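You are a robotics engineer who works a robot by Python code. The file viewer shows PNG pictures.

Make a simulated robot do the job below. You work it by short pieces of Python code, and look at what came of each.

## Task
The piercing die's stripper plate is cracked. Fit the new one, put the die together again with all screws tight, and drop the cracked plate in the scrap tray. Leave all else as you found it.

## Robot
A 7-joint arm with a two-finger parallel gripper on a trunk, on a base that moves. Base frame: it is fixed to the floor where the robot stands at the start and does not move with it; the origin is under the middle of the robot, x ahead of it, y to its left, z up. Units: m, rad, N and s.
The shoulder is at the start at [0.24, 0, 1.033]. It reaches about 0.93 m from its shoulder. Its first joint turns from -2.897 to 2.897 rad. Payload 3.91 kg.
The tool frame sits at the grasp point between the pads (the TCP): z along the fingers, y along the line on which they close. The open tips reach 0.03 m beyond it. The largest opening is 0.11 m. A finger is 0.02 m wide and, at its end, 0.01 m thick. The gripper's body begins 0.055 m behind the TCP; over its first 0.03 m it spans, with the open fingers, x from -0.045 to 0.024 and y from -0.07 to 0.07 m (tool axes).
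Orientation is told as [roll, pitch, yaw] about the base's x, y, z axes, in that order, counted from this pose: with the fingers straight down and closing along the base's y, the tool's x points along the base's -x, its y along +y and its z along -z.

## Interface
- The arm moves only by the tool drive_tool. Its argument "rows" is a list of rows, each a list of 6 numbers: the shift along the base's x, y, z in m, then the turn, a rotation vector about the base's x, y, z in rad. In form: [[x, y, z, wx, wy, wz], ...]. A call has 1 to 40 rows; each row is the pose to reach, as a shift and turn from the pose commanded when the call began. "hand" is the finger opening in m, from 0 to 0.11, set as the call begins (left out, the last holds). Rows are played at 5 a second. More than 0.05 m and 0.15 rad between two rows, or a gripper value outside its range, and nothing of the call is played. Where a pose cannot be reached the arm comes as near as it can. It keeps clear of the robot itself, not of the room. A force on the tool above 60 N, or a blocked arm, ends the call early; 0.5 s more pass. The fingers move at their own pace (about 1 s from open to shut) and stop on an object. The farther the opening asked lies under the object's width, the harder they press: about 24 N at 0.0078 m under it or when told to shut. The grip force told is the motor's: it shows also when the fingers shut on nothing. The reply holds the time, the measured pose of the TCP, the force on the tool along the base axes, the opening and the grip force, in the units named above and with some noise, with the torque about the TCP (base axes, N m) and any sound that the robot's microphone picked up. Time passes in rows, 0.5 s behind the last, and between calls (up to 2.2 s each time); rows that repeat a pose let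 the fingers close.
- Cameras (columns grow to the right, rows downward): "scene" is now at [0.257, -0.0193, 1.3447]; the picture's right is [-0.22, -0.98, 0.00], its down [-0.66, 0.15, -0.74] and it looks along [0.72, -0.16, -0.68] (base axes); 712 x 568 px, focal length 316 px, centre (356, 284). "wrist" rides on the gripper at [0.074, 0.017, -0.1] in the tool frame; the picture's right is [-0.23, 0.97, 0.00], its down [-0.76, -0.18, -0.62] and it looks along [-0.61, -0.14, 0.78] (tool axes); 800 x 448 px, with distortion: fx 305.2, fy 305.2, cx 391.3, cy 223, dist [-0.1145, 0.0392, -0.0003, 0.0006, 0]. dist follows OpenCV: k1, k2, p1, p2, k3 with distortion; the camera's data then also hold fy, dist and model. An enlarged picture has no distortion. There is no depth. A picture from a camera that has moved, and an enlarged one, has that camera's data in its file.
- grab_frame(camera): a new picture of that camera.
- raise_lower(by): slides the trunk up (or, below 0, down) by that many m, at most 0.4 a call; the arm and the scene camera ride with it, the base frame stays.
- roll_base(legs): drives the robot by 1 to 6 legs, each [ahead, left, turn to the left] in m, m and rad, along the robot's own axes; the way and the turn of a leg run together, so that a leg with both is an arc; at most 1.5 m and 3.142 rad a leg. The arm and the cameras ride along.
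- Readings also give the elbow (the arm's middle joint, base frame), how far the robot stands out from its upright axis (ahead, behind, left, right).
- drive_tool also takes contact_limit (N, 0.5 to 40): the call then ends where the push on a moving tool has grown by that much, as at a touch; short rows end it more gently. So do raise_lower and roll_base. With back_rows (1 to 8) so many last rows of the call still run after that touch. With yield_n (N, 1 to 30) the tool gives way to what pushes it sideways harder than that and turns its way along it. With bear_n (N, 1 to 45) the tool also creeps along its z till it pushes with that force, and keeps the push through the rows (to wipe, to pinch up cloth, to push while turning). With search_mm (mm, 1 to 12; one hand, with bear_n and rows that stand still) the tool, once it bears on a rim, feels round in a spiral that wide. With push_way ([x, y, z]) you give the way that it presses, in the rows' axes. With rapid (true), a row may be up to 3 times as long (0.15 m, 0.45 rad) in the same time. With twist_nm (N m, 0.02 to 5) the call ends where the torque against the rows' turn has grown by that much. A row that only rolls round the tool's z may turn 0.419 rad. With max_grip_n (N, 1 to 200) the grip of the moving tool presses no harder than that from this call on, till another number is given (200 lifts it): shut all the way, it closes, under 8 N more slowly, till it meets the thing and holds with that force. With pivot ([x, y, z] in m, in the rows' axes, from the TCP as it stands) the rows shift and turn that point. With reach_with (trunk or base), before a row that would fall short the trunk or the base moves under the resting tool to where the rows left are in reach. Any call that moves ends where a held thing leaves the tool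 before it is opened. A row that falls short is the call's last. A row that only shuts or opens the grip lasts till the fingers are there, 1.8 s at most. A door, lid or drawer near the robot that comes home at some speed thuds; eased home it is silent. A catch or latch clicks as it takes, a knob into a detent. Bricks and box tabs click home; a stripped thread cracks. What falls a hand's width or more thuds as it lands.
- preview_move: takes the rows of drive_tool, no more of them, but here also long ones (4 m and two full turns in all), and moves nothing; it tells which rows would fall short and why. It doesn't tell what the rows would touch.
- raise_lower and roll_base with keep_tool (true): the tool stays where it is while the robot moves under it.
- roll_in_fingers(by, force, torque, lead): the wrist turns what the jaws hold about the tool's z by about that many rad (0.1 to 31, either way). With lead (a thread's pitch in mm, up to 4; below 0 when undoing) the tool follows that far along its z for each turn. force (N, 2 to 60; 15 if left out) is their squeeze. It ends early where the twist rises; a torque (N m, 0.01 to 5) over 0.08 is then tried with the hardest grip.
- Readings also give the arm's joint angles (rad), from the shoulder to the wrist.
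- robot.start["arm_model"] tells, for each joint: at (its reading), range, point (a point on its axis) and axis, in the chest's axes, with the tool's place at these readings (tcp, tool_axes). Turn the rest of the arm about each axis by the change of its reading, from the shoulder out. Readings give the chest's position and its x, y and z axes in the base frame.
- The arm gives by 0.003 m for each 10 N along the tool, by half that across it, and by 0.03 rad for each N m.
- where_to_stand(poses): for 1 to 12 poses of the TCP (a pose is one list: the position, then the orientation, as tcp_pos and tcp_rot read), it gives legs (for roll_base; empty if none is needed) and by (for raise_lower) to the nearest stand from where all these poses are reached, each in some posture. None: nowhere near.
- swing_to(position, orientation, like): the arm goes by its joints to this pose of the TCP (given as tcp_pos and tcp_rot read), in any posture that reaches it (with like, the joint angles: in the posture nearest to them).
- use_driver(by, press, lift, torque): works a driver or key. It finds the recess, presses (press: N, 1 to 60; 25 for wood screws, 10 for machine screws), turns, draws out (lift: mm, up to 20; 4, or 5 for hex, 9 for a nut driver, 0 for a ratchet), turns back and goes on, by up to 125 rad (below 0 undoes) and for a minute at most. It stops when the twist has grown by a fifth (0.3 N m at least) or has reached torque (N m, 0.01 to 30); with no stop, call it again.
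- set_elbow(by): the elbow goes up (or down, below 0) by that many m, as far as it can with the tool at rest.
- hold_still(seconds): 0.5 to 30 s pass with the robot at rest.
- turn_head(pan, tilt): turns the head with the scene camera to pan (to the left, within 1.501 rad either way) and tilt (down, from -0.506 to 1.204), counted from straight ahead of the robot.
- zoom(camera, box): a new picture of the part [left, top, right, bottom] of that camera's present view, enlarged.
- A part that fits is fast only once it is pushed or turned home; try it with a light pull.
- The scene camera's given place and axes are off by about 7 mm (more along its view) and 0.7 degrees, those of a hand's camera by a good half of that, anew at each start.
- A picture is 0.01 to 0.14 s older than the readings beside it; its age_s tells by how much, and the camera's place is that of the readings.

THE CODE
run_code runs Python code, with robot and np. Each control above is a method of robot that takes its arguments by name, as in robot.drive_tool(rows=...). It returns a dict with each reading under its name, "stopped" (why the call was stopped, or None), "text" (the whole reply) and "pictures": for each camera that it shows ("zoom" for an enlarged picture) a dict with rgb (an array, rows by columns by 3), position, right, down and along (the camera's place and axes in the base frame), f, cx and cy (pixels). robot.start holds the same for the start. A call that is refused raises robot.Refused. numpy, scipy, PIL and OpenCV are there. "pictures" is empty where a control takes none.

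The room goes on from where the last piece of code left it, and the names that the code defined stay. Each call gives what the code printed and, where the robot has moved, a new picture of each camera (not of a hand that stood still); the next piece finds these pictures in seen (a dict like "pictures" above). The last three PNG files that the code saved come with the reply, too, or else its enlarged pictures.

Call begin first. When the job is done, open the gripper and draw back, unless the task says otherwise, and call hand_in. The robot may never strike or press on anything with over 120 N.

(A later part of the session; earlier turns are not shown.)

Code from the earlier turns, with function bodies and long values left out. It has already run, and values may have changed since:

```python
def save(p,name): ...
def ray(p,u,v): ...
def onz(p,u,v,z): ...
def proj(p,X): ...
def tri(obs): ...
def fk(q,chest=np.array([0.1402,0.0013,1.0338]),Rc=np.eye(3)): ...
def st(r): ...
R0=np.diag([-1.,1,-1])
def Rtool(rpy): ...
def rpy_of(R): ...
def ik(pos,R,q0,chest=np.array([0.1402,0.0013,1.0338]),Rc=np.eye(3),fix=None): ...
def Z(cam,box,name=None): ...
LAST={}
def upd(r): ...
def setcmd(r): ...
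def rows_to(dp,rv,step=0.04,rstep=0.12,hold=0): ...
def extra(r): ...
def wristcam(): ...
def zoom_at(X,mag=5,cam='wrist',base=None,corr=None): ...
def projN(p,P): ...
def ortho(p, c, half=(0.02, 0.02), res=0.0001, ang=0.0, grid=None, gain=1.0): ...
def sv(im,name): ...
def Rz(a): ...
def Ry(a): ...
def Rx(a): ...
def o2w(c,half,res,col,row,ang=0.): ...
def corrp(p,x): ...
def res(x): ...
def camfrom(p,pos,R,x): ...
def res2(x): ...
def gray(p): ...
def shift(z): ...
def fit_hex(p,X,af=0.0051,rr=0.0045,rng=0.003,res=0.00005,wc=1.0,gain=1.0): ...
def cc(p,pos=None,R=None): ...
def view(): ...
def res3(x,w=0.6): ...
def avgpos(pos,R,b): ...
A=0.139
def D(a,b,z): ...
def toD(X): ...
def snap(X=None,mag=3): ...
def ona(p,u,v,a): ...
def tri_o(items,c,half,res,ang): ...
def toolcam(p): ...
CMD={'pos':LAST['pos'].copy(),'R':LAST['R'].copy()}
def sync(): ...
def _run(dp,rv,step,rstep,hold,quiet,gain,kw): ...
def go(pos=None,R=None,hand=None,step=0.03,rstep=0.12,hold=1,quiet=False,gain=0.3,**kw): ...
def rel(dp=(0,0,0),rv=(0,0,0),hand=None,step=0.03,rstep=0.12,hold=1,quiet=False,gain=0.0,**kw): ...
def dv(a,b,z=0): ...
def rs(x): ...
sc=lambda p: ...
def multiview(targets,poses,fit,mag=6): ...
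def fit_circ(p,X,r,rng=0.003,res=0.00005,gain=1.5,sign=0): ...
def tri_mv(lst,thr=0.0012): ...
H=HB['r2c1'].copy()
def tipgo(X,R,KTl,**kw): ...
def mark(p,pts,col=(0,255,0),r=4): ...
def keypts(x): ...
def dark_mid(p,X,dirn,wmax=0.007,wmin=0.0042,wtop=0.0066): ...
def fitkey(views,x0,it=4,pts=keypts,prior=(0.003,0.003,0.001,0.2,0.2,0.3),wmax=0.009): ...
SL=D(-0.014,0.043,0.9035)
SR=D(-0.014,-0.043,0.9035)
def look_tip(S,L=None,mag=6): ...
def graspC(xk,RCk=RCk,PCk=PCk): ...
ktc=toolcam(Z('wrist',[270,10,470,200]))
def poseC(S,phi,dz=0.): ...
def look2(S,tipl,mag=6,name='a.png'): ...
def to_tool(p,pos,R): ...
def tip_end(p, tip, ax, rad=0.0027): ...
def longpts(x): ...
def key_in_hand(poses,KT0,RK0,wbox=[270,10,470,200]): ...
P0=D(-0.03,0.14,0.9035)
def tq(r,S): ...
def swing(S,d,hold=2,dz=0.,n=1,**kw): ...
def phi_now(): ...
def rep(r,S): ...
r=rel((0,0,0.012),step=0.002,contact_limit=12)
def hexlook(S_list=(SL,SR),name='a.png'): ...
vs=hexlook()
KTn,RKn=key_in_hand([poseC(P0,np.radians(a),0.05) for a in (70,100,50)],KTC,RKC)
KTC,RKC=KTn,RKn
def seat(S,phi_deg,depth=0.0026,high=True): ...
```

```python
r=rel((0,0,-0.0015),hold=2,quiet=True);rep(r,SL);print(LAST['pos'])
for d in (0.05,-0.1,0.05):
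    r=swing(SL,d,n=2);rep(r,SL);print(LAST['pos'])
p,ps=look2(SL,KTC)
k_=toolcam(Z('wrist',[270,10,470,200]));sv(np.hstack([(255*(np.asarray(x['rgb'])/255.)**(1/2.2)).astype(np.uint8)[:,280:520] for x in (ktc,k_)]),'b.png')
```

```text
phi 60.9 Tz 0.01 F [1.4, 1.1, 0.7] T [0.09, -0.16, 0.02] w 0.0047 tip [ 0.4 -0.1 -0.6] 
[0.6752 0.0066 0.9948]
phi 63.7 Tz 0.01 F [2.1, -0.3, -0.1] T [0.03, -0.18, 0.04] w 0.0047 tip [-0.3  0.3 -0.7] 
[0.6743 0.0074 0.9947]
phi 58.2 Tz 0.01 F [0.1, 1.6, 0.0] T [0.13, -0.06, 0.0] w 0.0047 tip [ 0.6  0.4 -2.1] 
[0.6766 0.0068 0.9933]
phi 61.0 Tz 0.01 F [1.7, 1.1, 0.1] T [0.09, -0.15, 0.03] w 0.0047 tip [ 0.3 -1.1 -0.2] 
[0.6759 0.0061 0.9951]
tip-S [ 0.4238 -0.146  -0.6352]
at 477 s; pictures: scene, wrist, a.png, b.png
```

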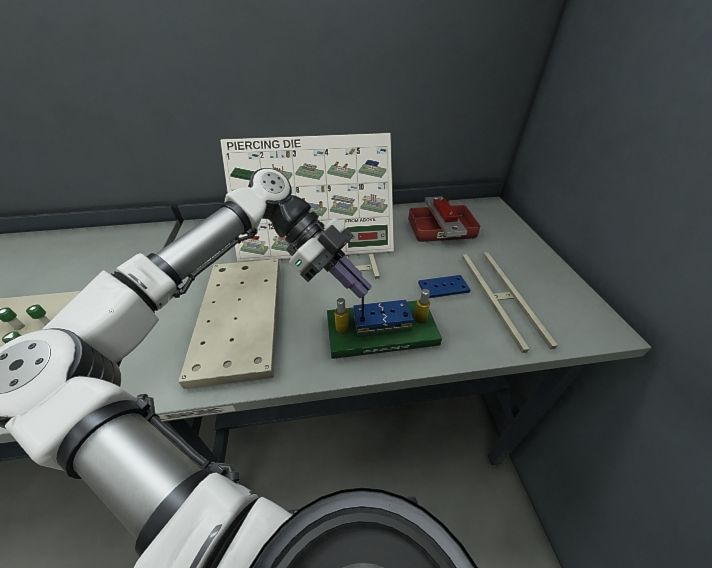

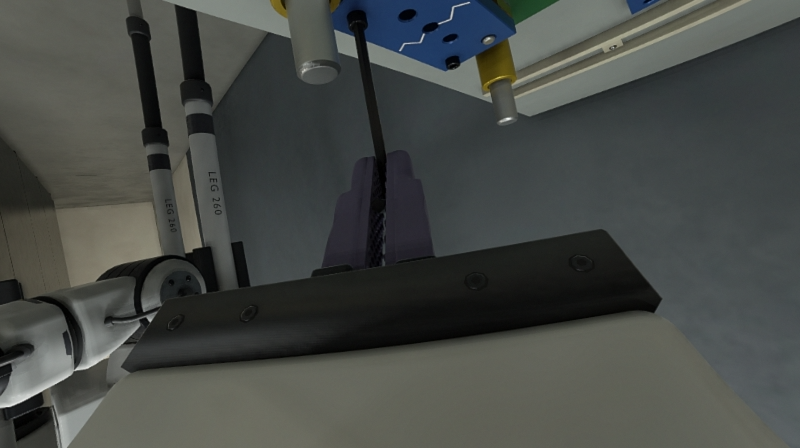

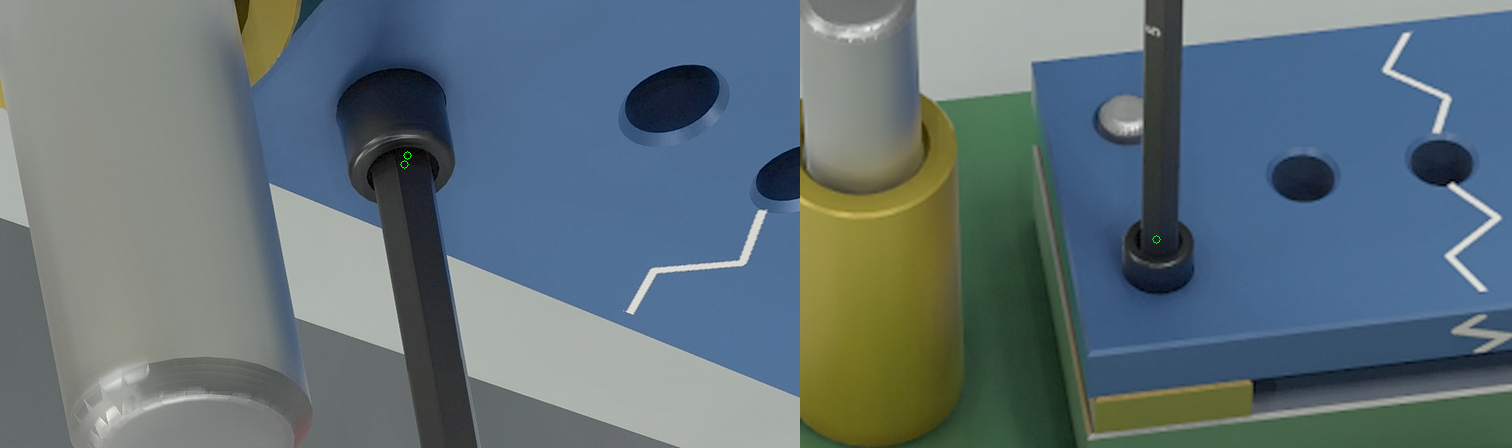

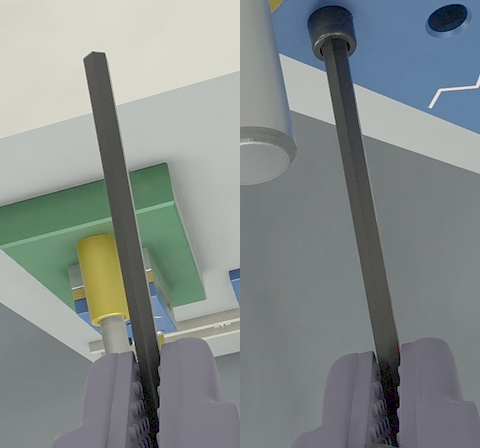

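```python
def meanF(r):
    return np.array(r['mean force']) if 'mean force' in r else np.array(r['contact_force'])
def bottom(fz=3.0,n=8):
    F=np.array(LAST['r']['contact_force'])
    for i in range(n):
        r=rel((F[0]*0.0001,F[1]*0.0001,-0.0006),hold=3,quiet=True);F=meanF(r)
        if F[2]>fz: break
    print('bottom',i,F,LAST['pos'])
bottom()
def turn_log(S,sign,phi_end,tstop=None,wmax=0.0062,step=0.04,hold=3,fz=3.5):
    log=[]
    for i in range(60):
        F=meanF(LAST['r'])
        dz=float(np.clip((F[2]-fz)*0.00008,-0.0003,0.0003))
        r=swing(S,sign*step,hold=hold,dz=dz);log.append((r['time_s'],round(phi_now(),1),round(tq(r,S),2),r['width'],meanF(r).round(0).tolist()))
        n=0
        while r['width']>wmax and n<6:
            r=upd(robot.hold_still(seconds=1.0));n+=1
        if r['width']>0.008 or r['stopped'] or abs(tq(r,S))>1.4 or np.hypot(*r['contact_force'][:2])>11: print('abort');break
        if sign*(phi_now()-phi_end)>0 or abs(LAST['q'][6])>2.88: break
        if tstop and tstop(log): break
    for l in log: print(l)
    return log
lg=turn_log(SL,1,124)
```

```text
bottom 2 [1.23 0.98 3.22] [0.6754 0.0069 0.9939]
(480.5, np.float64(63.1), np.float64(-0.01), 0.0047, [1.0, 0.0, 3.0])
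(481.4, np.float64(65.7), np.float64(-0.01), 0.0047, [2.0, 0.0, 3.0])
(482.4, np.float64(67.9), np.float64(-0.04), 0.0047, [2.0, 0.0, 3.0])
(483.3, np.float64(69.9), np.float64(-0.14), 0.0047, [2.0, 0.0, 3.0])
(484.2, np.float64(71.6), np.float64(-0.49), 0.0047, [3.0, -1.0, 4.0])
(485.1, np.float64(73.6), np.float64(-0.68), 0.0048, [4.0, -1.0, 4.0])
(486.0, np.float64(75.9), np.float64(-0.67), 0.0049, [4.0, 1.0, 1.0])
(486.9, np.float64(78.3), np.float64(-0.56), 0.0048, [3.0, 0.0, 3.0])
(488.0, np.float64(80.8), np.float64(-0.55), 0.0048, [4.0, 0.0, 3.0])
(488.8, np.float64(82.9), np.float64(-0.54), 0.0048, [4.0, 1.0, 4.0])
(489.7, np.float64(85.1), np.float64(-0.54), 0.0048, [6.0, 1.0, 3.0])
(490.6, np.float64(87.5), np.float64(-0.59), 0.0048, [4.0, 0.0, 4.0])
(491.6, np.float64(89.7), np.float64(-0.59), 0.0048, [4.0, -0.0, 3.0])
(492.5, np.float64(91.9), np.float64(-0.56), 0.0048, [4.0, 0.0, 6.0])
(493.4, np.float64(94.5), np.float64(-0.49), 0.0048, [4.0, 2.0, 3.0])
(494.3, np.float64(96.7), np.float64(-0.41), 0.0047, [3.0, 0.0, 3.0])
(495.2, np.float64(99.3), np.float64(-0.37), 0.0047, [2.0, 1.0, 2.0])
(496.1, np.float64(101.8), np.float64(-0.32), 0.0047, [2.0, 2.0, 2.0])
(497.0, np.float64(103.6), np.float64(-0.34), 0.0047, [3.0, 1.0, 3.0])
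(497.9, np.float64(106.3), np.float64(-0.3), 0.0045, [3.0, 1.0, 4.0])
(498.8, np.float64(108.4), np.float64(-0.39), 0.0046, [3.0, 2.0, 3.0])
(499.7, np.float64(111.0), np.float64(-0.39), 0.0046, [3.0, 2.0, 3.0])
(500.6, np.float64(112.9), np.float64(-0.43), 0.0046, [2.0, 1.0, 4.0])
(501.5, np.float64(115.4), np.float64(-0.4), 0.0046, [3.0, 1.0, 4.0])
(502.4, np.float64(117.6), np.float64(-0.42), 0.0046, [4.0, 2.0, 3.0])
(503.3, np.float64(119.8), np.float64(-0.46), 0.0046, [3.0, 3.0, 6.0])
(504.2, np.float64(122.4), np.float64(-0.37), 0.0046, [2.0, 2.0, 5.0])
(505.1, np.float64(124.5), np.float64(-0.25), 0.0043, [2.0, 1.0, 3.0])
at 505 s; pictures: scene, wrist
```

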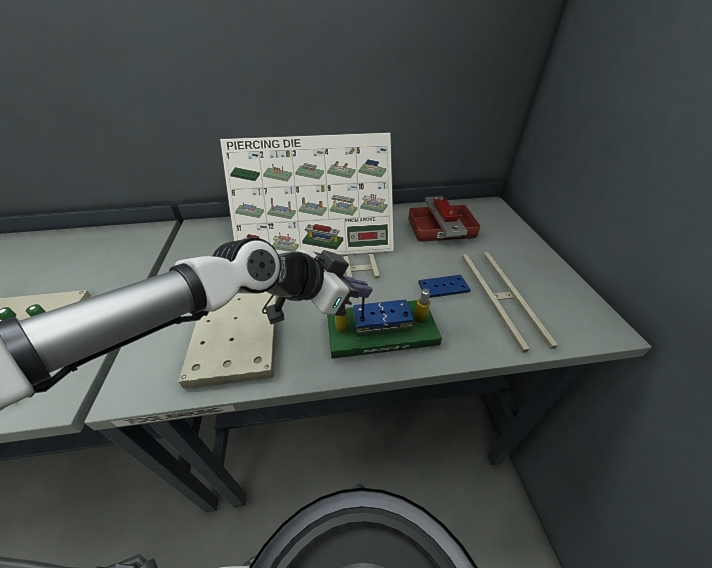

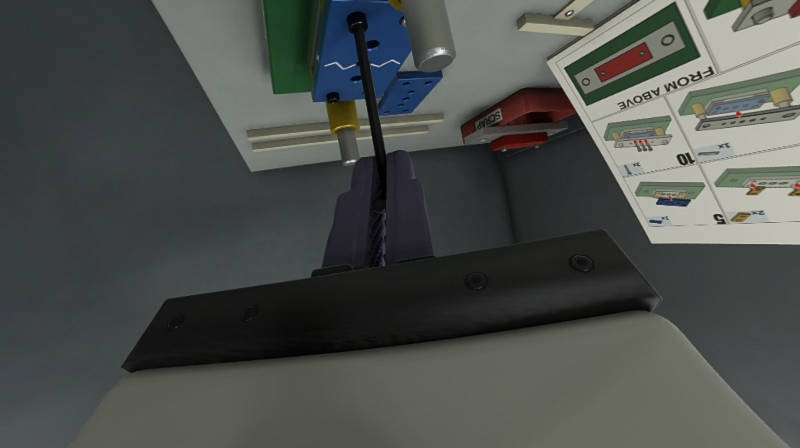

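```python
KTC=KTC-RKC[:,2]*0.0015
def unseat(S,sign,back=0.14):
    r=swing(S,-sign*back,n=2,hold=3);rep(r,S);ph=phi_now()
    r=rel((0,0,0.013),step=0.002,contact_limit=12,quiet=True)
    return ph
def seat(S,phi_deg,high=True):
    ph=np.radians(phi_deg)
    if high:
        tip=CMD['pos']+CMD['R']@KTC
        if tip[2]<0.97: rel((0,0,0.972-tip[2]),quiet=True,step=0.01)
        go(*poseC(S,ph,0.07),quiet=True)
        go(*poseC(S,ph,0.02),step=0.01,quiet=True)
    else:
        r=swing(S,ph-np.radians(phi_now()),n=12,hold=1)
        go(*poseC(S,ph,0.01),step=0.01,rstep=0.1,quiet=True)
    go(*poseC(S,ph,0.003),step=0.003,contact_limit=3,quiet=True)
    tw=avgpos(LAST['pos'],LAST['R'],wristcam())+LAST['R']@KTC; e=S-tw
    rel((e[0]*0.6,e[1]*0.6,0),hold=2,quiet=True)
    r=rel((0,0,-0.009),step=0.0007,contact_limit=4,quiet=True)
    bottom()
    dz=(avgpos(LAST['pos'],LAST['R'],wristcam())+LAST['R']@KTC)[2]-S[2]
    print('err mm',(e*1000).round(1),'tip depth mm',round(dz*1000,1))
    return dz<-0.0017
ph=unseat(SL,1)
ok=seat(SL,ph-60,high=False)
if ok: lg=turn_log(SL,1,122,hold=2,step=0.05)
else: look2(SL,KTC)
```

```text
phi 117.0 Tz 0.01 F [1.3, 1.5, 3.5] T [0.03, -0.09, 0.04] w 0.0043 tip [ 0.   0.6 -3. ] 
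t 516.3 D [-0.0042  0.0568  0.9925] rot [0.004, -0.921, -2.151] err [-0.1 -0.1  1.8] F [0.1, -1.0, 0.2] T [-0.07, -0.03, 0.03] w 0.0043 g 24.0 stop stopped in row 13: the force on the tool changed by as much as was asked; the commanded pose now lies on the row's line, as far along as the tool got
   ! stopped in row 13: the force on the tool changed by as much as was asked; the commanded pose now lies on the row's line, as far along as the tool got
bottom 1 [ 1.73 -0.25  3.01] [0.6763 0.0067 0.9925]
err mm [ 1.2  0.2 -2.6] tip depth mm -4.0
(518.9, np.float64(60.1), np.float64(-0.04), 0.0043, [0.0, -0.0, 3.0])
(519.6, np.float64(62.6), np.float64(-0.04), 0.0043, [3.0, 1.0, 3.0])
(520.3, np.float64(65.0), np.float64(-0.4), 0.0049, [3.0, -0.0, 3.0])
(521.0, np.float64(68.2), np.float64(-0.36), 0.0049, [3.0, -1.0, 3.0])
(521.7, np.float64(70.4), np.float64(-0.44), 0.0049, [3.0, -0.0, 3.0])
(522.4, np.float64(73.5), np.float64(-0.46), 0.0049, [5.0, -3.0, 4.0])
(523.1, np.float64(76.5), np.float64(-0.44), 0.0049, [5.0, -3.0, 2.0])
(523.8, np.float64(79.5), np.float64(-0.41), 0.0049, [5.0, -3.0, 1.0])
(524.5, np.float64(82.1), np.float64(-0.28), 0.0049, [5.0, -3.0, 3.0])
(525.2, np.float64(85.2), np.float64(-0.33), 0.0049, [5.0, -1.0, 3.0])
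(525.9, np.float64(88.1), np.float64(-0.34), 0.0049, [3.0, 0.0, 4.0])
(526.6, np.float64(90.8), np.float64(-0.29), 0.0049, [3.0, 0.0, 3.0])
(527.3, np.float64(94.1), np.float64(-0.13), 0.0047, [3.0, -0.0, 2.0])
(528.0, np.float64(97.0), np.float64(-0.19), 0.0047, [3.0, 0.0, 3.0])
(528.8, np.float64(99.7), np.float64(-0.26), 0.0047, [2.0, 0.0, 2.0])
(529.5, np.float64(102.4), np.float64(-0.26), 0.0047, [3.0, 0.0, 5.0])
(530.2, np.float64(105.0), np.float64(-0.27), 0.0047, [2.0, -1.0, 5.0])
(531.0, np.float64(108.3), np.float64(-0.24), 0.0047, [3.0, -1.0, 5.0])
(531.8, np.float64(111.2), np.float64(-0.14), 0.0047, [2.0, -1.0, 3.0])
(532.5, np.float64(114.2), np.float64(-0.07), 0.0047, [2.0, -2.0, 6.0])
(533.2, np.float64(117.2), np.float64(-0.03), 0.0047, [2.0, -1.0, 3.0])
(533.9, np.float64(119.6), np.float64(-0.15), 0.0047, [3.0, 0.0, 3.0])
(534.6, np.float64(122.4), np.float64(-0.11), 0.0047, [2.0, 0.0, 3.0])
at 535 s; pictures: scene, wrist
```

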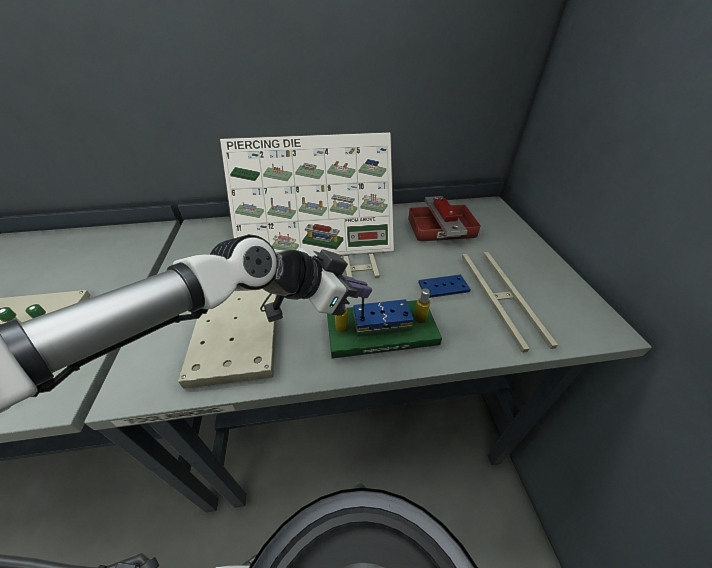

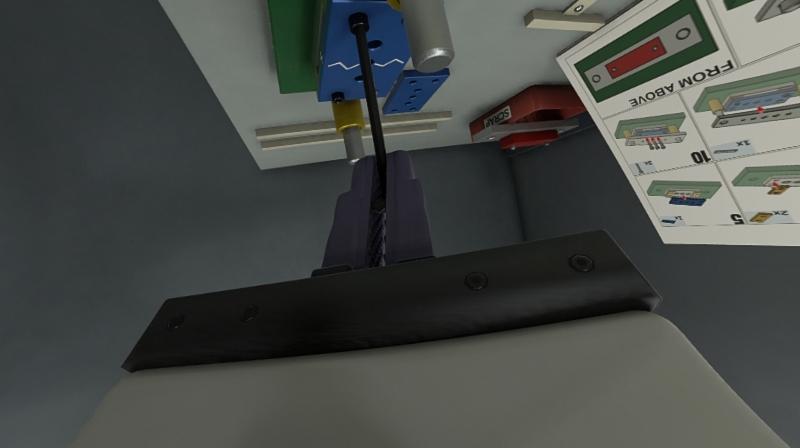

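```python
ph=unseat(SL,1)
ok=seat(SL,ph-60,high=False)
if ok:
    lg=turn_log(SL,1,120,hold=2,step=0.1)
    ph=unseat(SL,1)
    ok=seat(SR,68)
look2(SR,KTC);print(ok,LAST['q'])
```

```text
phi 114.6 Tz -0.03 F [0.9, 1.2, 3.3] T [0.03, -0.1, -0.01] w 0.0047 tip [-1.4 -0.5 -2.7] 
t 545.3 D [-0.0026  0.0552  0.9964] rot [0.014, -0.915, -2.199] err [ 1.3 -1.   5.2] F [0.2, 0.2, 0.2] T [0.01, -0.02, 0.0] w 0.0047 g 24.1 stop stopped in row 10: the force on the tool changed by as much as was asked; the commanded pose now lies on the row's line, as far along as the tool got
   ! stopped in row 10: the force on the tool changed by as much as was asked; the commanded pose now lies on the row's line, as far along as the tool got
bottom 5 [ 0.58 -0.4   3.25] [0.6774 0.006  0.9932]
err mm [ 0.2  0.3 -3.6] tip depth mm -3.8
(551.4, np.float64(60.3), np.float64(-0.01), 0.0047, [-0.0, -2.0, 3.0])
(552.1, np.float64(65.9), np.float64(-0.06), 0.0047, [2.0, -1.0, 3.0])
(552.8, np.float64(71.7), np.float64(-0.15), 0.0047, [1.0, -2.0, 4.0])
(553.5, np.float64(77.2), np.float64(-0.04), 0.0047, [1.0, -1.0, 3.0])
(554.2, np.float64(83.2), np.float64(-0.01), 0.0047, [1.0, -0.0, 3.0])
(555.0, np.float64(89.0), np.float64(-0.03), 0.0047, [0.0, 1.0, 3.0])
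(555.7, np.float64(94.8), np.float64(-0.02), 0.0047, [1.0, 1.0, 3.0])
(556.4, np.float64(100.5), np.float64(-0.04), 0.0047, [0.0, 0.0, 3.0])
(557.2, np.float64(106.3), np.float64(-0.06), 0.0047, [1.0, -1.0, 4.0])
(557.9, np.float64(111.7), np.float64(-0.01), 0.0047, [1.0, -0.0, 3.0])
(558.6, np.float64(117.7), np.float64(0.03), 0.0047, [0.0, -0.0, 3.0])
(559.3, np.float64(123.6), np.float64(0.0), 0.0047, [1.0, 0.0, 3.0])
phi 115.4 Tz -0.02 F [1.0, -0.1, 3.7] T [-0.12, -0.08, -0.01] w 0.0047 tip [ 0.7  0.1 -3.7] 
t 571.9 D [-0.0076 -0.0265  0.9963] rot [0.013, -0.912, -1.967] err [-0.6  1.4  5.1] F [0.1, 0.4, 0.6] T [-0.01, -0.02, -0.02] w 0.0047 g 24.0 stop stopped in row 9: the force on the tool changed by as much as was asked; the commanded pose now lies on the row's line, as far along as the tool got
   ! stopped in row 9: the force on the tool changed by as much as was asked; the commanded pose now lies on the row's line, as far along as the tool got
bottom 2 [0.04 0.01 4.86] [ 0.6849 -0.0759  0.9962]
err mm [ 0.4 -0.4 -3.6] tip depth mm -0.3
tip-S [ 0.1134  1.512  -0.3251]
False [-1.056  1.658  1.436  1.799  0.597  1.342 -1.883]
at 575 s; pictures: scene, wrist, a.png
```

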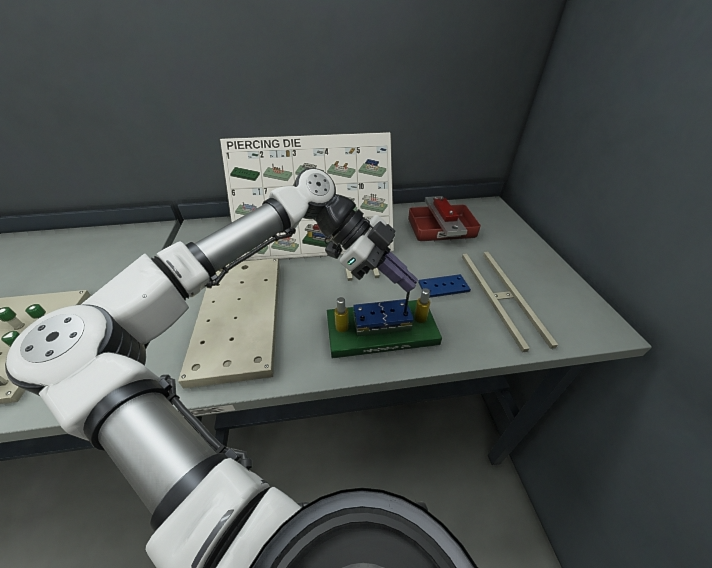

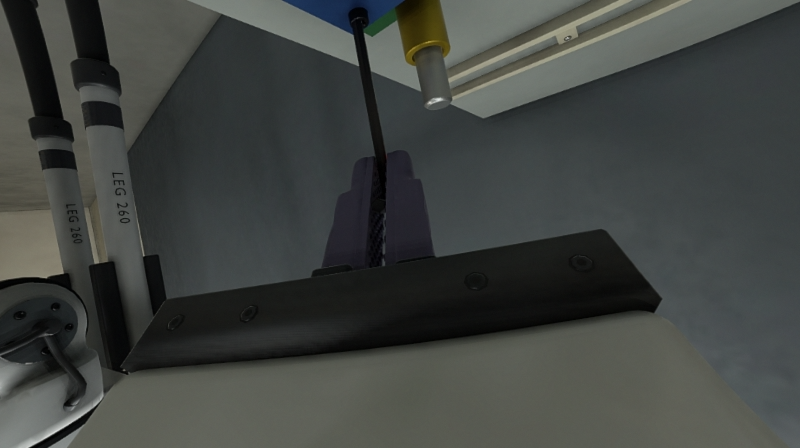

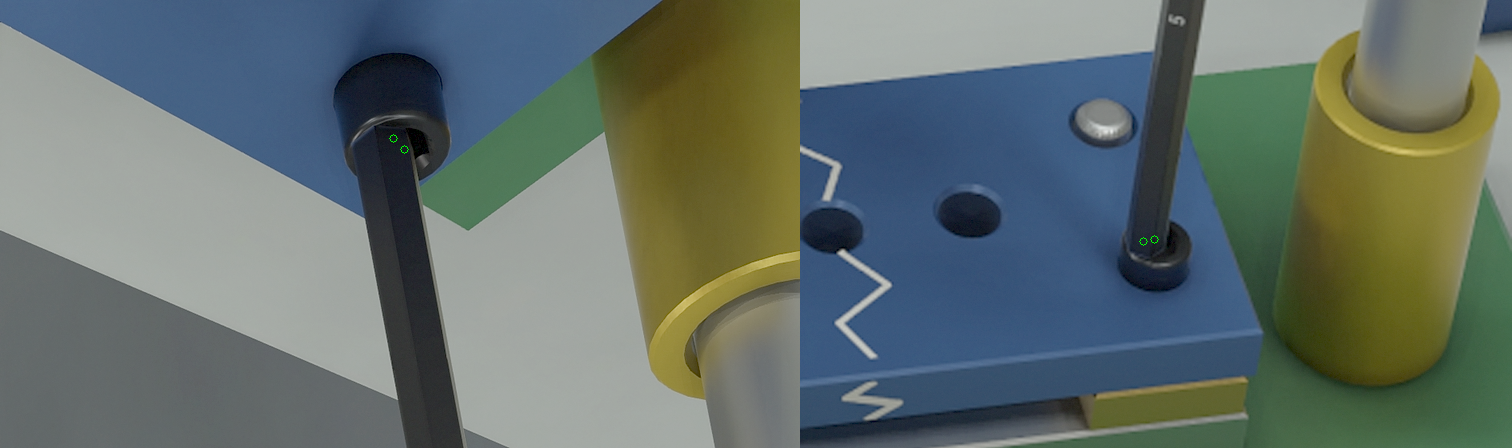

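```python
KTC=KTC+np.array([0,-0.0011,0])
rel((0,0,0.003),hold=2)
rel(dv(0.0011,-0.0009),hold=2)
r=rel((0,0,-0.008),step=0.0007,contact_limit=4)
bottom()
look2(SR,KTC)
```

```text
t 575.2 D [-0.0082 -0.0258  0.9983] rot [0.015, -0.912, -1.967] err [-0.7  0.6  0.8] F [1.2, 0.0, -0.8] T [0.03, 0.02, -0.01] w 0.0047 g 24.1 stop None
   ! mean force: [-0.25, -0.05, -0.33]
t 575.9 D [-0.0069 -0.0273  0.9978] rot [0.015, -0.912, -1.967] err [-0.4  0.   0.3] F [0.0, 0.3, -0.5] T [-0.02, 0.0, -0.01] w 0.0047 g 24.4 stop None
   ! mean force: [-0.09, -0.52, 0.21]
t 578.5 D [-0.0075 -0.0284  0.9937] rot [0.016, -0.914, -1.968] err [-0.8 -1.2  4.2] F [-0.6, -1.9, 0.5] T [-0.11, 0.02, 0.02] w 0.0047 g 24.3 stop stopped in row 11: the force on the tool changed by as much as was asked; the commanded pose now lies on the row's line, as far along as the tool got
   ! stopped in row 11: the force on the tool changed by as much as was asked; the commanded pose now lies on the row's line, as far along as the tool got
bottom 2 [ 0.14 -0.73  4.85] [ 0.6852 -0.0778  0.9936]
tip-S [-0.8779  0.091  -3.7472]
at 581 s; pictures: scene, wrist, a.png
```

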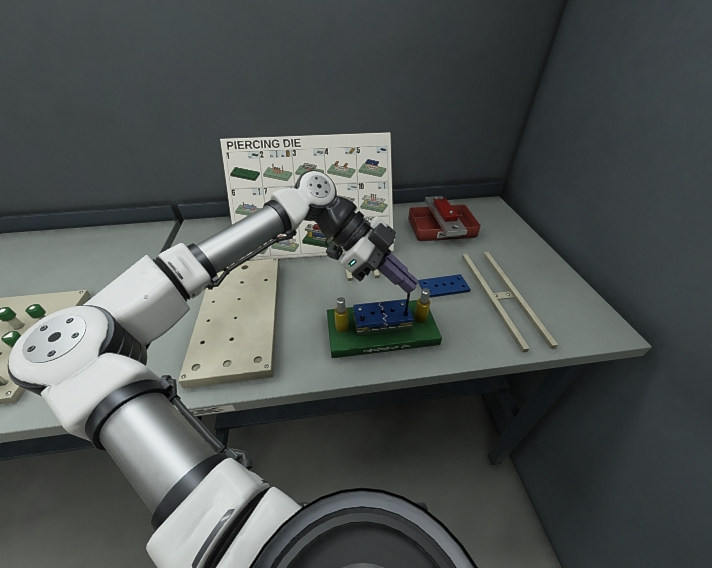

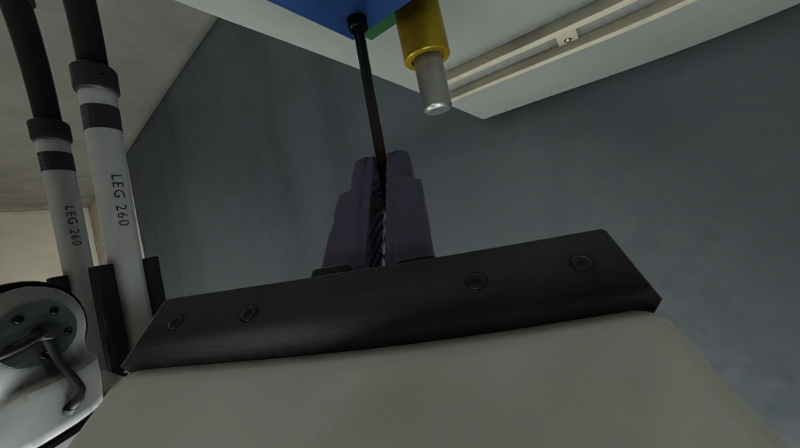

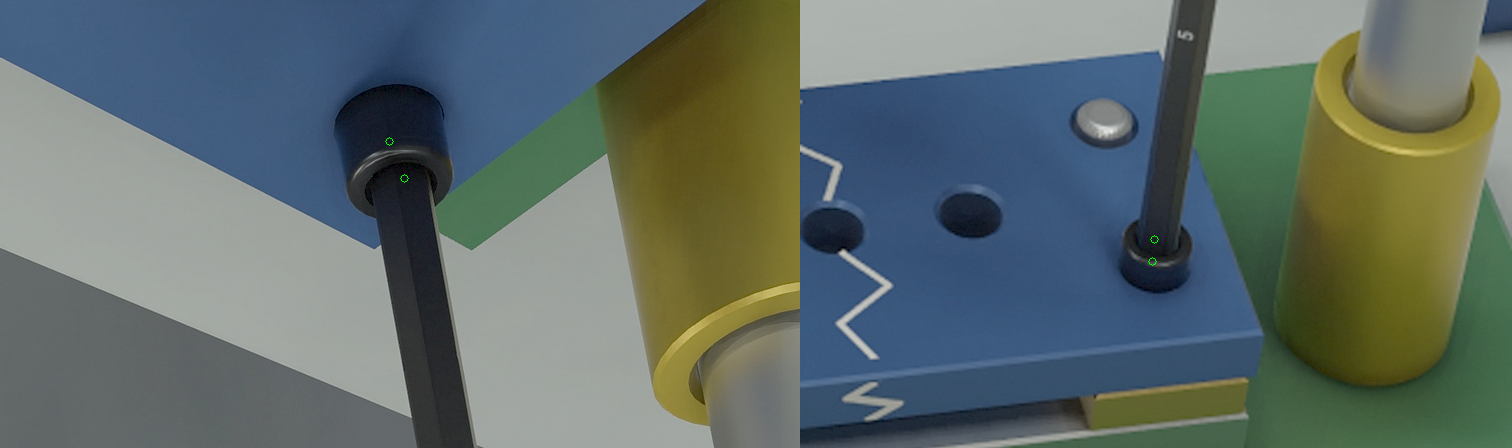

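```python
def turn_log(S,sign,phi_end,tstop=None,wmax=0.0062,step=0.04,hold=3,fz=3.5,pr=True):
    log=[]
    for i in range(70):
        F=meanF(LAST['r'])
        dz=float(np.clip((F[2]-fz)*0.00008,-0.0003,0.0003))
        r=swing(S,sign*step,hold=hold,dz=dz);log.append((r['time_s'],round(float(phi_now()),1),round(float(tq(r,S)),2),r['width'],meanF(r).round(0).tolist()))
        n=0
        while r['width']>wmax and n<8:
            r=upd(robot.hold_still(seconds=1.0));n+=1
        if r['width']>wmax+0.002 or r['stopped'] or abs(tq(r,S))>1.5 or np.hypot(*r['contact_force'][:2])>12: print('abort',r['stopped'],r['width'],r['contact_force']);break
        if sign*(phi_now()-phi_end)>0 or abs(LAST['q'][6])>2.88: break
        if tstop and tstop(log): break
    if pr:
        for l in log: print(l)
    else: print([(l[1],l[2]) for l in log])
    return log
lgR=turn_log(SR,1,122,wmax=0.008)
print(LAST['q'])
look2(SR,KTC)
```

```text
abort None 0.0107 [4.1, 1.8, 2.6]
(582.1, 70.3, -0.0, 0.0047, [0.0, -1.0, 5.0])
(583.0, 72.2, -0.02, 0.0047, [0.0, -1.0, 5.0])
(583.9, 74.9, -0.06, 0.0047, [1.0, -0.0, 5.0])
(584.8, 76.8, -0.35, 0.0047, [2.0, 0.0, 5.0])
(585.7, 78.2, -0.62, 0.0048, [4.0, -0.0, 3.0])
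(586.6, 80.7, -0.79, 0.0059, [6.0, -1.0, 3.0])
(587.5, 82.6, -0.78, 0.0066, [5.0, -1.0, 5.0])
(588.4, 85.0, -0.79, 0.0071, [7.0, -0.0, 3.0])
(589.3, 87.5, -0.83, 0.0078, [8.0, -2.0, 4.0])
(590.2, 89.8, -0.79, 0.0086, [7.0, -1.0, 6.0])
(594.2, 92.0, -0.76, 0.0083, [7.0, 1.0, 3.0])
(597.0, 94.2, -0.86, 0.0086, [6.0, 0.0, 3.0])
(604.9, 96.3, -0.94, 0.0092, [6.0, 2.0, 3.0])
(613.8, 98.8, -1.01, 0.0101, [5.0, 3.0, 3.0])
(622.7, 101.0, -0.9, 0.0108, [4.0, 2.0, 3.0])
[-1.307  1.815  1.485  2.143  0.705  0.766 -2.323]
tip-S [ 1.2275  0.6927 -2.9993]
at 631 s; pictures: scene, wrist, a.png
```

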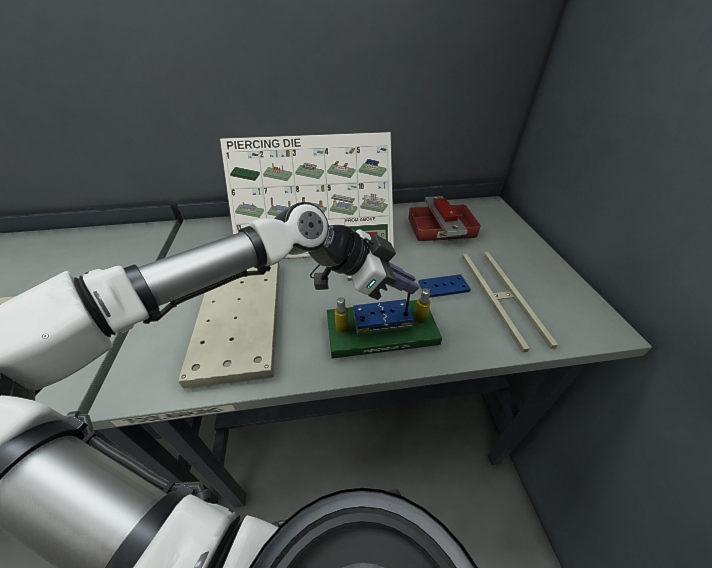

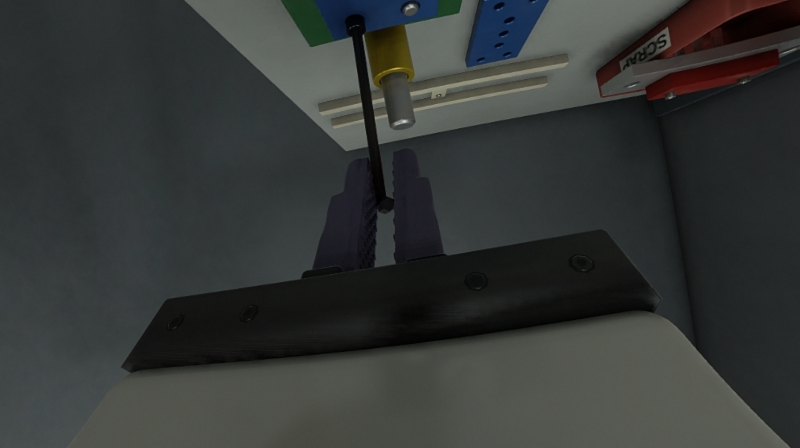

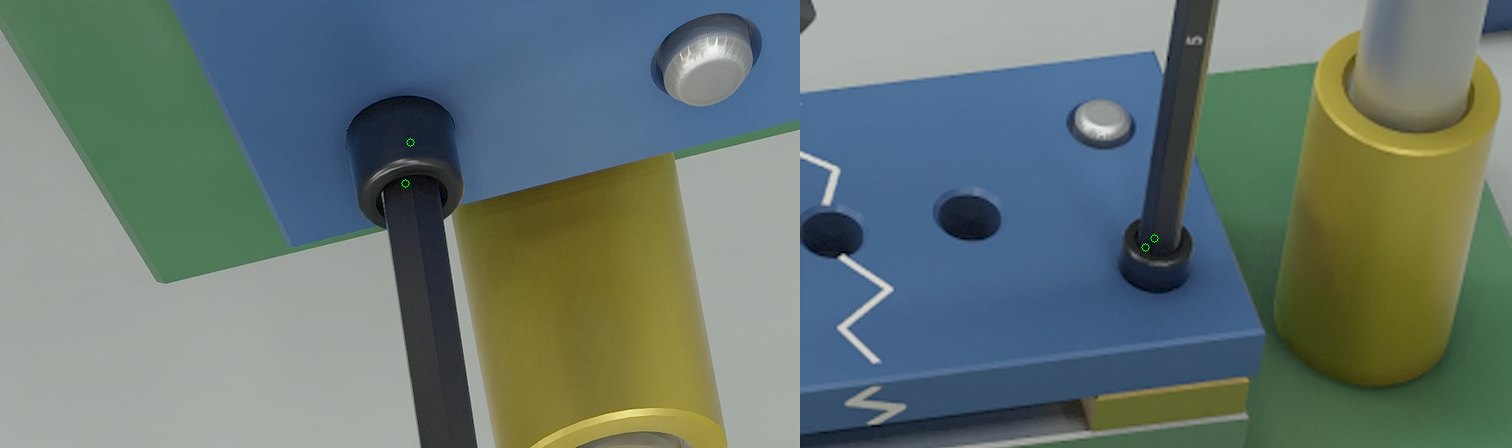

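```python
def turn2(S,sign,phi_end,tmax=2.0,wmax=0.019,step=0.03,hold=3,fz=3.5,nmax=60,pr=True,tstop=None,flat=2.0):
    log=[]
    for i in range(nmax):
        F=meanF(LAST['r']); dz=float(np.clip((F[2]-fz)*0.00008,-0.0003,0.0003))
        Fh=np.r_[F[:2],0];n=np.linalg.norm(Fh);dl=Fh/max(n,1e-6)*min(max(n-flat,0)*0.00012,0.0007)
        arm=CMD['R']@KTC;d=sign*step;dp=arm-Rz(d)@arm+dl+[0,0,dz];row=np.r_[dp,0,0,d].tolist()
        r=upd(robot.drive_tool(rows=[row]*(hold+1)))
        if r['stopped']: sync()
        else: CMD['pos']=CMD['pos']+dp;CMD['R']=Rz(d)@CMD['R']
        pry=np.degrees(np.arctan(max(r['width']-0.0047,0)/0.029))
        log.append((r['time_s'],round(float(phi_now()),1),round(float(phi_now()-sign*pry),1),round(float(tq(r,S)),2),r['width'],meanF(r).round(0).tolist()))
        if r['width']>wmax or r['stopped'] or abs(tq(r,S))>tmax or np.hypot(*r['contact_force'][:2])>16: print('limit',r['stopped'],r['width'],r['contact_force']);break
        if sign*(phi_now()-phi_end)>0 or abs(LAST['q'][6])>2.9: break
        if tstop and tstop(log): break
    if pr:
        for l in log: print(l)
    else: print([(l[2],l[3]) for l in log])
    return log
lgR2=turn2(SR,1,114,tmax=1.7,wmax=0.016)
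look2(SR,KTC)
save(Z('wrist',[300,100,460,270]),'b.png')
```

```text
limit None 0.0171 [4.9, 4.3, 3.3]
(631.6, 102.6, 89.5, -0.95, 0.0114, [6.0, 2.0, 3.0])
(632.5, 104.3, 89.1, -0.94, 0.0126, [5.0, 2.0, 3.0])
(633.4, 105.9, 89.6, -0.89, 0.0132, [5.0, 1.0, 4.0])
(634.3, 107.7, 89.6, -0.86, 0.0142, [4.0, 3.0, 3.0])
(635.2, 109.4, 90.0, -0.82, 0.0149, [5.0, 2.0, 6.0])
(636.2, 111.4, 90.3, -0.91, 0.0159, [4.0, 2.0, 3.0])
(637.1, 113.2, 90.0, -0.93, 0.0171, [5.0, 4.0, 3.0])
tip-S [ 3.0982  1.2512 -4.6526]
at 637 s; pictures: scene, wrist, a.png, b.png
```

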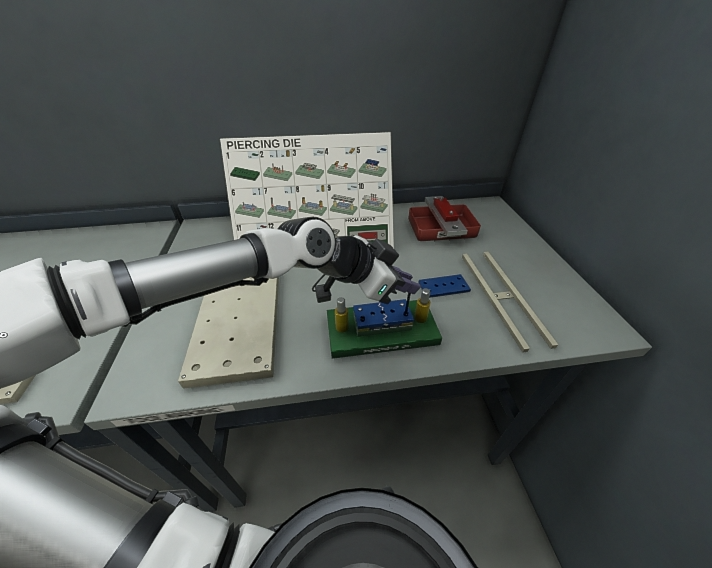

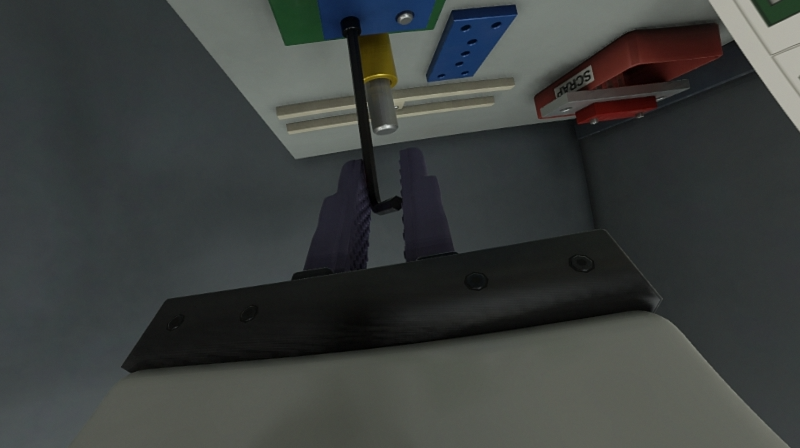

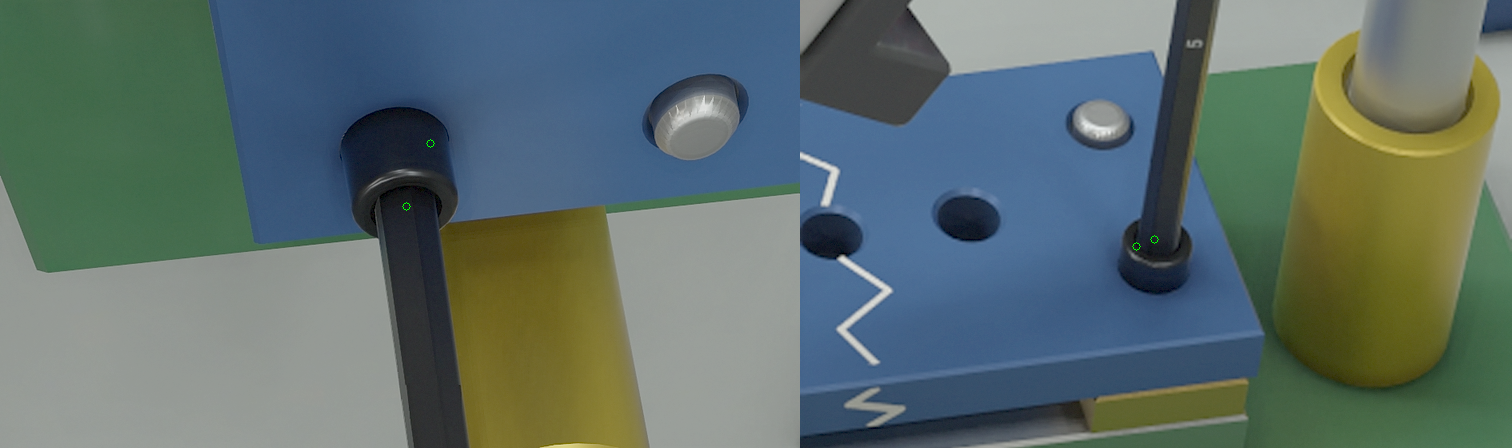

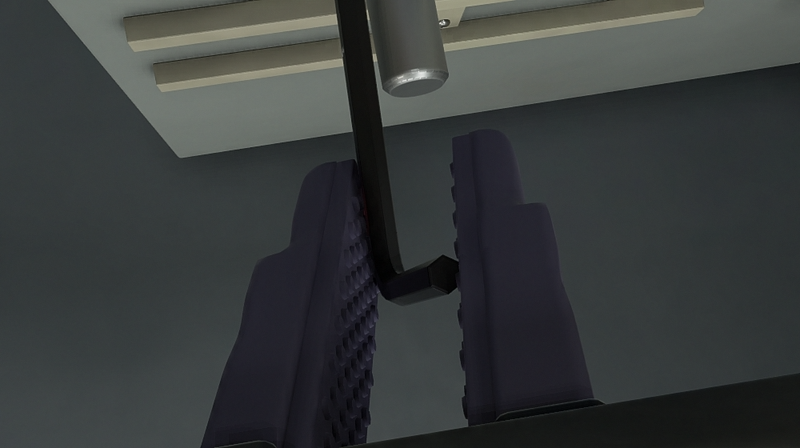

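```python
lg=turn2(SR,-1,82,step=0.04,flat=1.0,tstop=lambda L: L[-1][4]<0.005 and abs(L[-1][3])<0.05)
r=rel((0,0,0.013),step=0.002,contact_limit=12)
rel((0,0,0.055),step=0.01)
go(*poseC(P0,np.radians(80),0.08),quiet=True)
k_=toolcam(Z('wrist',[270,10,470,200]));sv(mark(dict(k_,rgb=(255*(np.asarray(k_['rgb'])/255.)**(1/1.8))),[KTC+RKC[:,2]*z for z in (0,0.02,0.04,0.06)]),'b.png')
s=robot.grab_frame(camera='scene')['pictures']['scene']
ps=sc(zoom_at(LAST['pos']+[0,0,-0.035],6,cam='scene',base=s,corr=sc))
sv(mark(ps,[LAST['pos']+LAST['R']@v for v in [KTC+RKC[:,2]*z for z in (0,0.02,0.04,0.06,0.0907)]+[KTC+RKC[:,2]*0.0907+RKC[:,0]*0.033]]),'a.png')
vs=hexlook();sv(np.hstack(vs),'c.png')
```

```text
(638.0, 111.2, 132.5, -0.59, 0.016, [3.0, 0.0, 3.0])
(638.9, 108.7, 127.7, -0.59, 0.0147, [1.0, 0.0, 3.0])
(639.8, 106.5, 123.6, -0.67, 0.0136, [1.0, -0.0, 3.0])
(640.7, 104.1, 118.4, -0.69, 0.0121, [1.0, -0.0, 3.0])
(641.6, 101.9, 112.8, -0.71, 0.0103, [-0.0, -2.0, 3.0])
(642.5, 99.5, 108.1, -0.72, 0.0091, [0.0, -2.0, 4.0])
(643.4, 97.2, 103.3, -0.68, 0.0078, [-0.0, -2.0, 3.0])
(644.3, 94.5, 98.1, -0.75, 0.0065, [-0.0, -4.0, 4.0])
(645.2, 92.5, 93.7, -0.68, 0.0053, [-2.0, -3.0, 4.0])
(646.1, 90.8, 90.8, -0.32, 0.0045, [-3.0, -2.0, 3.0])
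(647.0, 89.3, 89.3, -0.06, 0.0047, [-1.0, -3.0, 3.0])
(647.9, 87.0, 87.0, -0.02, 0.0047, [-1.0, -2.0, 4.0])
t 649.7 D [-0.0103 -0.028   1.0043] rot [0.009, -0.911, -1.628] err [-0.2 -0.2 -1. ] F [0.1, 0.1, 0.5] T [-0.02, 0.0, -0.03] w 0.0047 g 24.2 stop None
t 651.3 D [-0.0101 -0.0278  1.0579] rot [0.009, -0.911, -1.628] err [ 0.   0.  -2.4] F [0.2, 0.0, 0.2] T [-0.05, 0.03, -0.02] w 0.0047 g 24.2 stop None
scene [-0.0151  0.0429  0.9035] 24.999999999999986
scene [-0.0148 -0.0432  0.9035] 53.999999999999986
at 653 s; pictures: scene, wrist, b.png, a.png, c.png
```

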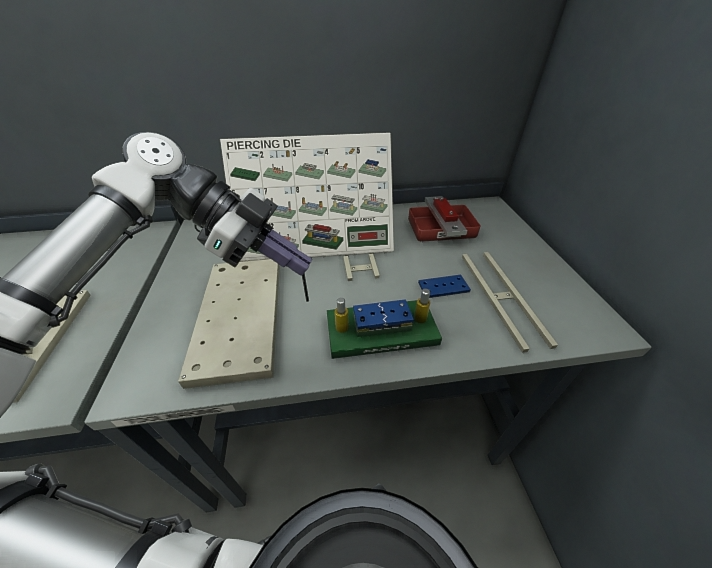

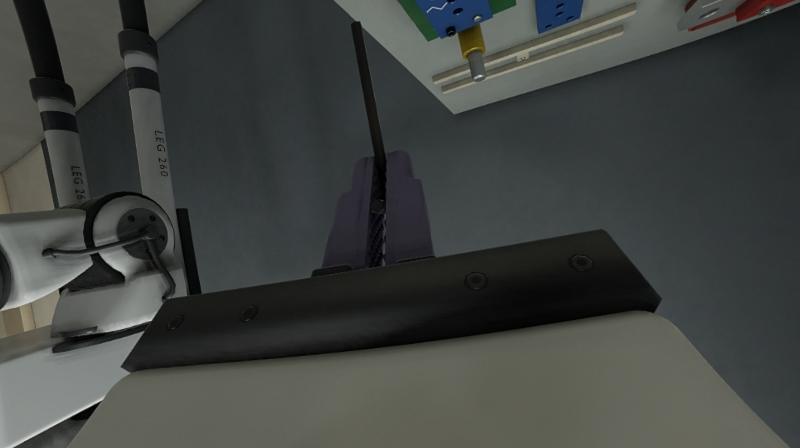

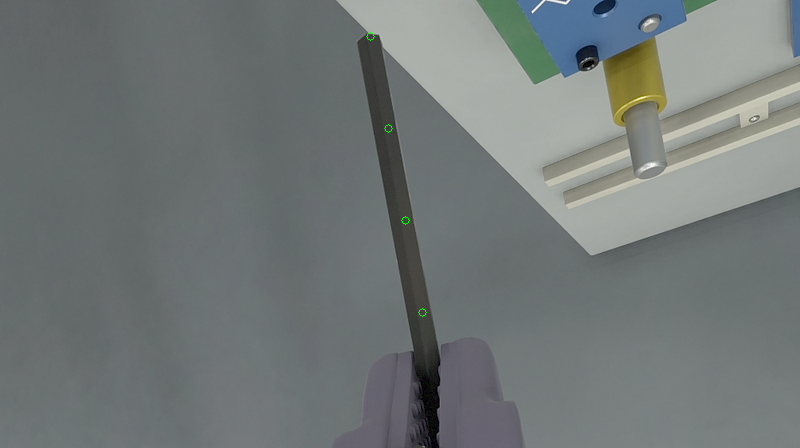

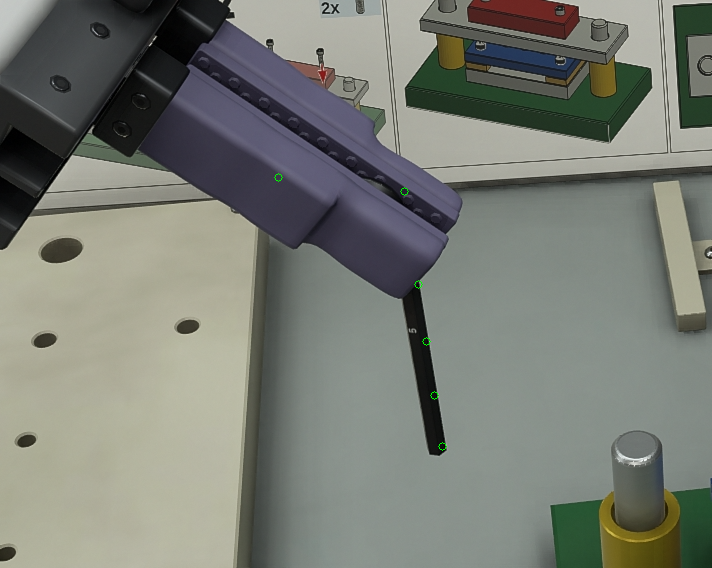

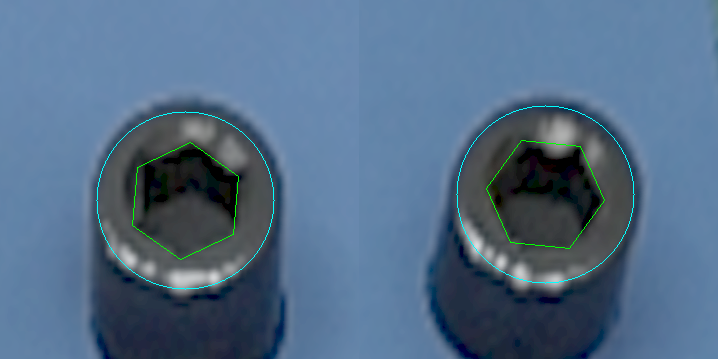

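```python
KTC=KTC+RKC@np.array([0.0012,0,0.0003])
phH=A+np.pi/2
go(*poseC(H,phH,0.09),quiet=True)
go(*poseC(H,phH,0.03),quiet=True)
go(*poseC(H,phH,0.012),step=0.006,quiet=True)
KTn,RKn=key_in_hand([poseC(H,phH,0.012),poseC(H,phH-0.3,0.014),poseC(H,phH+0.25,0.012)],KTC,RKC)
print(RKC.T@(KTn-KTC),RKC.T@RKn); KTC,RKC=KTn,RKn
go(*poseC(H,phH,0.012),quiet=True)
go(*poseC(H,phH,0.003),step=0.003,contact_limit=3)
look2(H,KTC,name='b.png');print()
```

```text
n 81 rms mm 0.184272612247402
tip ends mm [ 0.9 -0.3 -0.3  1.5]
[-0.0006  0.0003  0.0015] [[ 0.9999 -0.0001  0.0123]
 [ 0.      1.      0.0046]
 [-0.0123 -0.0046  0.9999]]
t 664.4 D [0.0569 0.37   0.9607] rot [0.0, -0.906, -1.432] err [-0.2  0.2  1. ] F [-0.7, 0.2, -0.5] T [-0.03, -0.01, -0.04] w 0.0047 g 24.4 stop None
tip-S [0.5121 0.2586 3.8994]
at 664 s; pictures: scene, wrist, a.png, b.png
```

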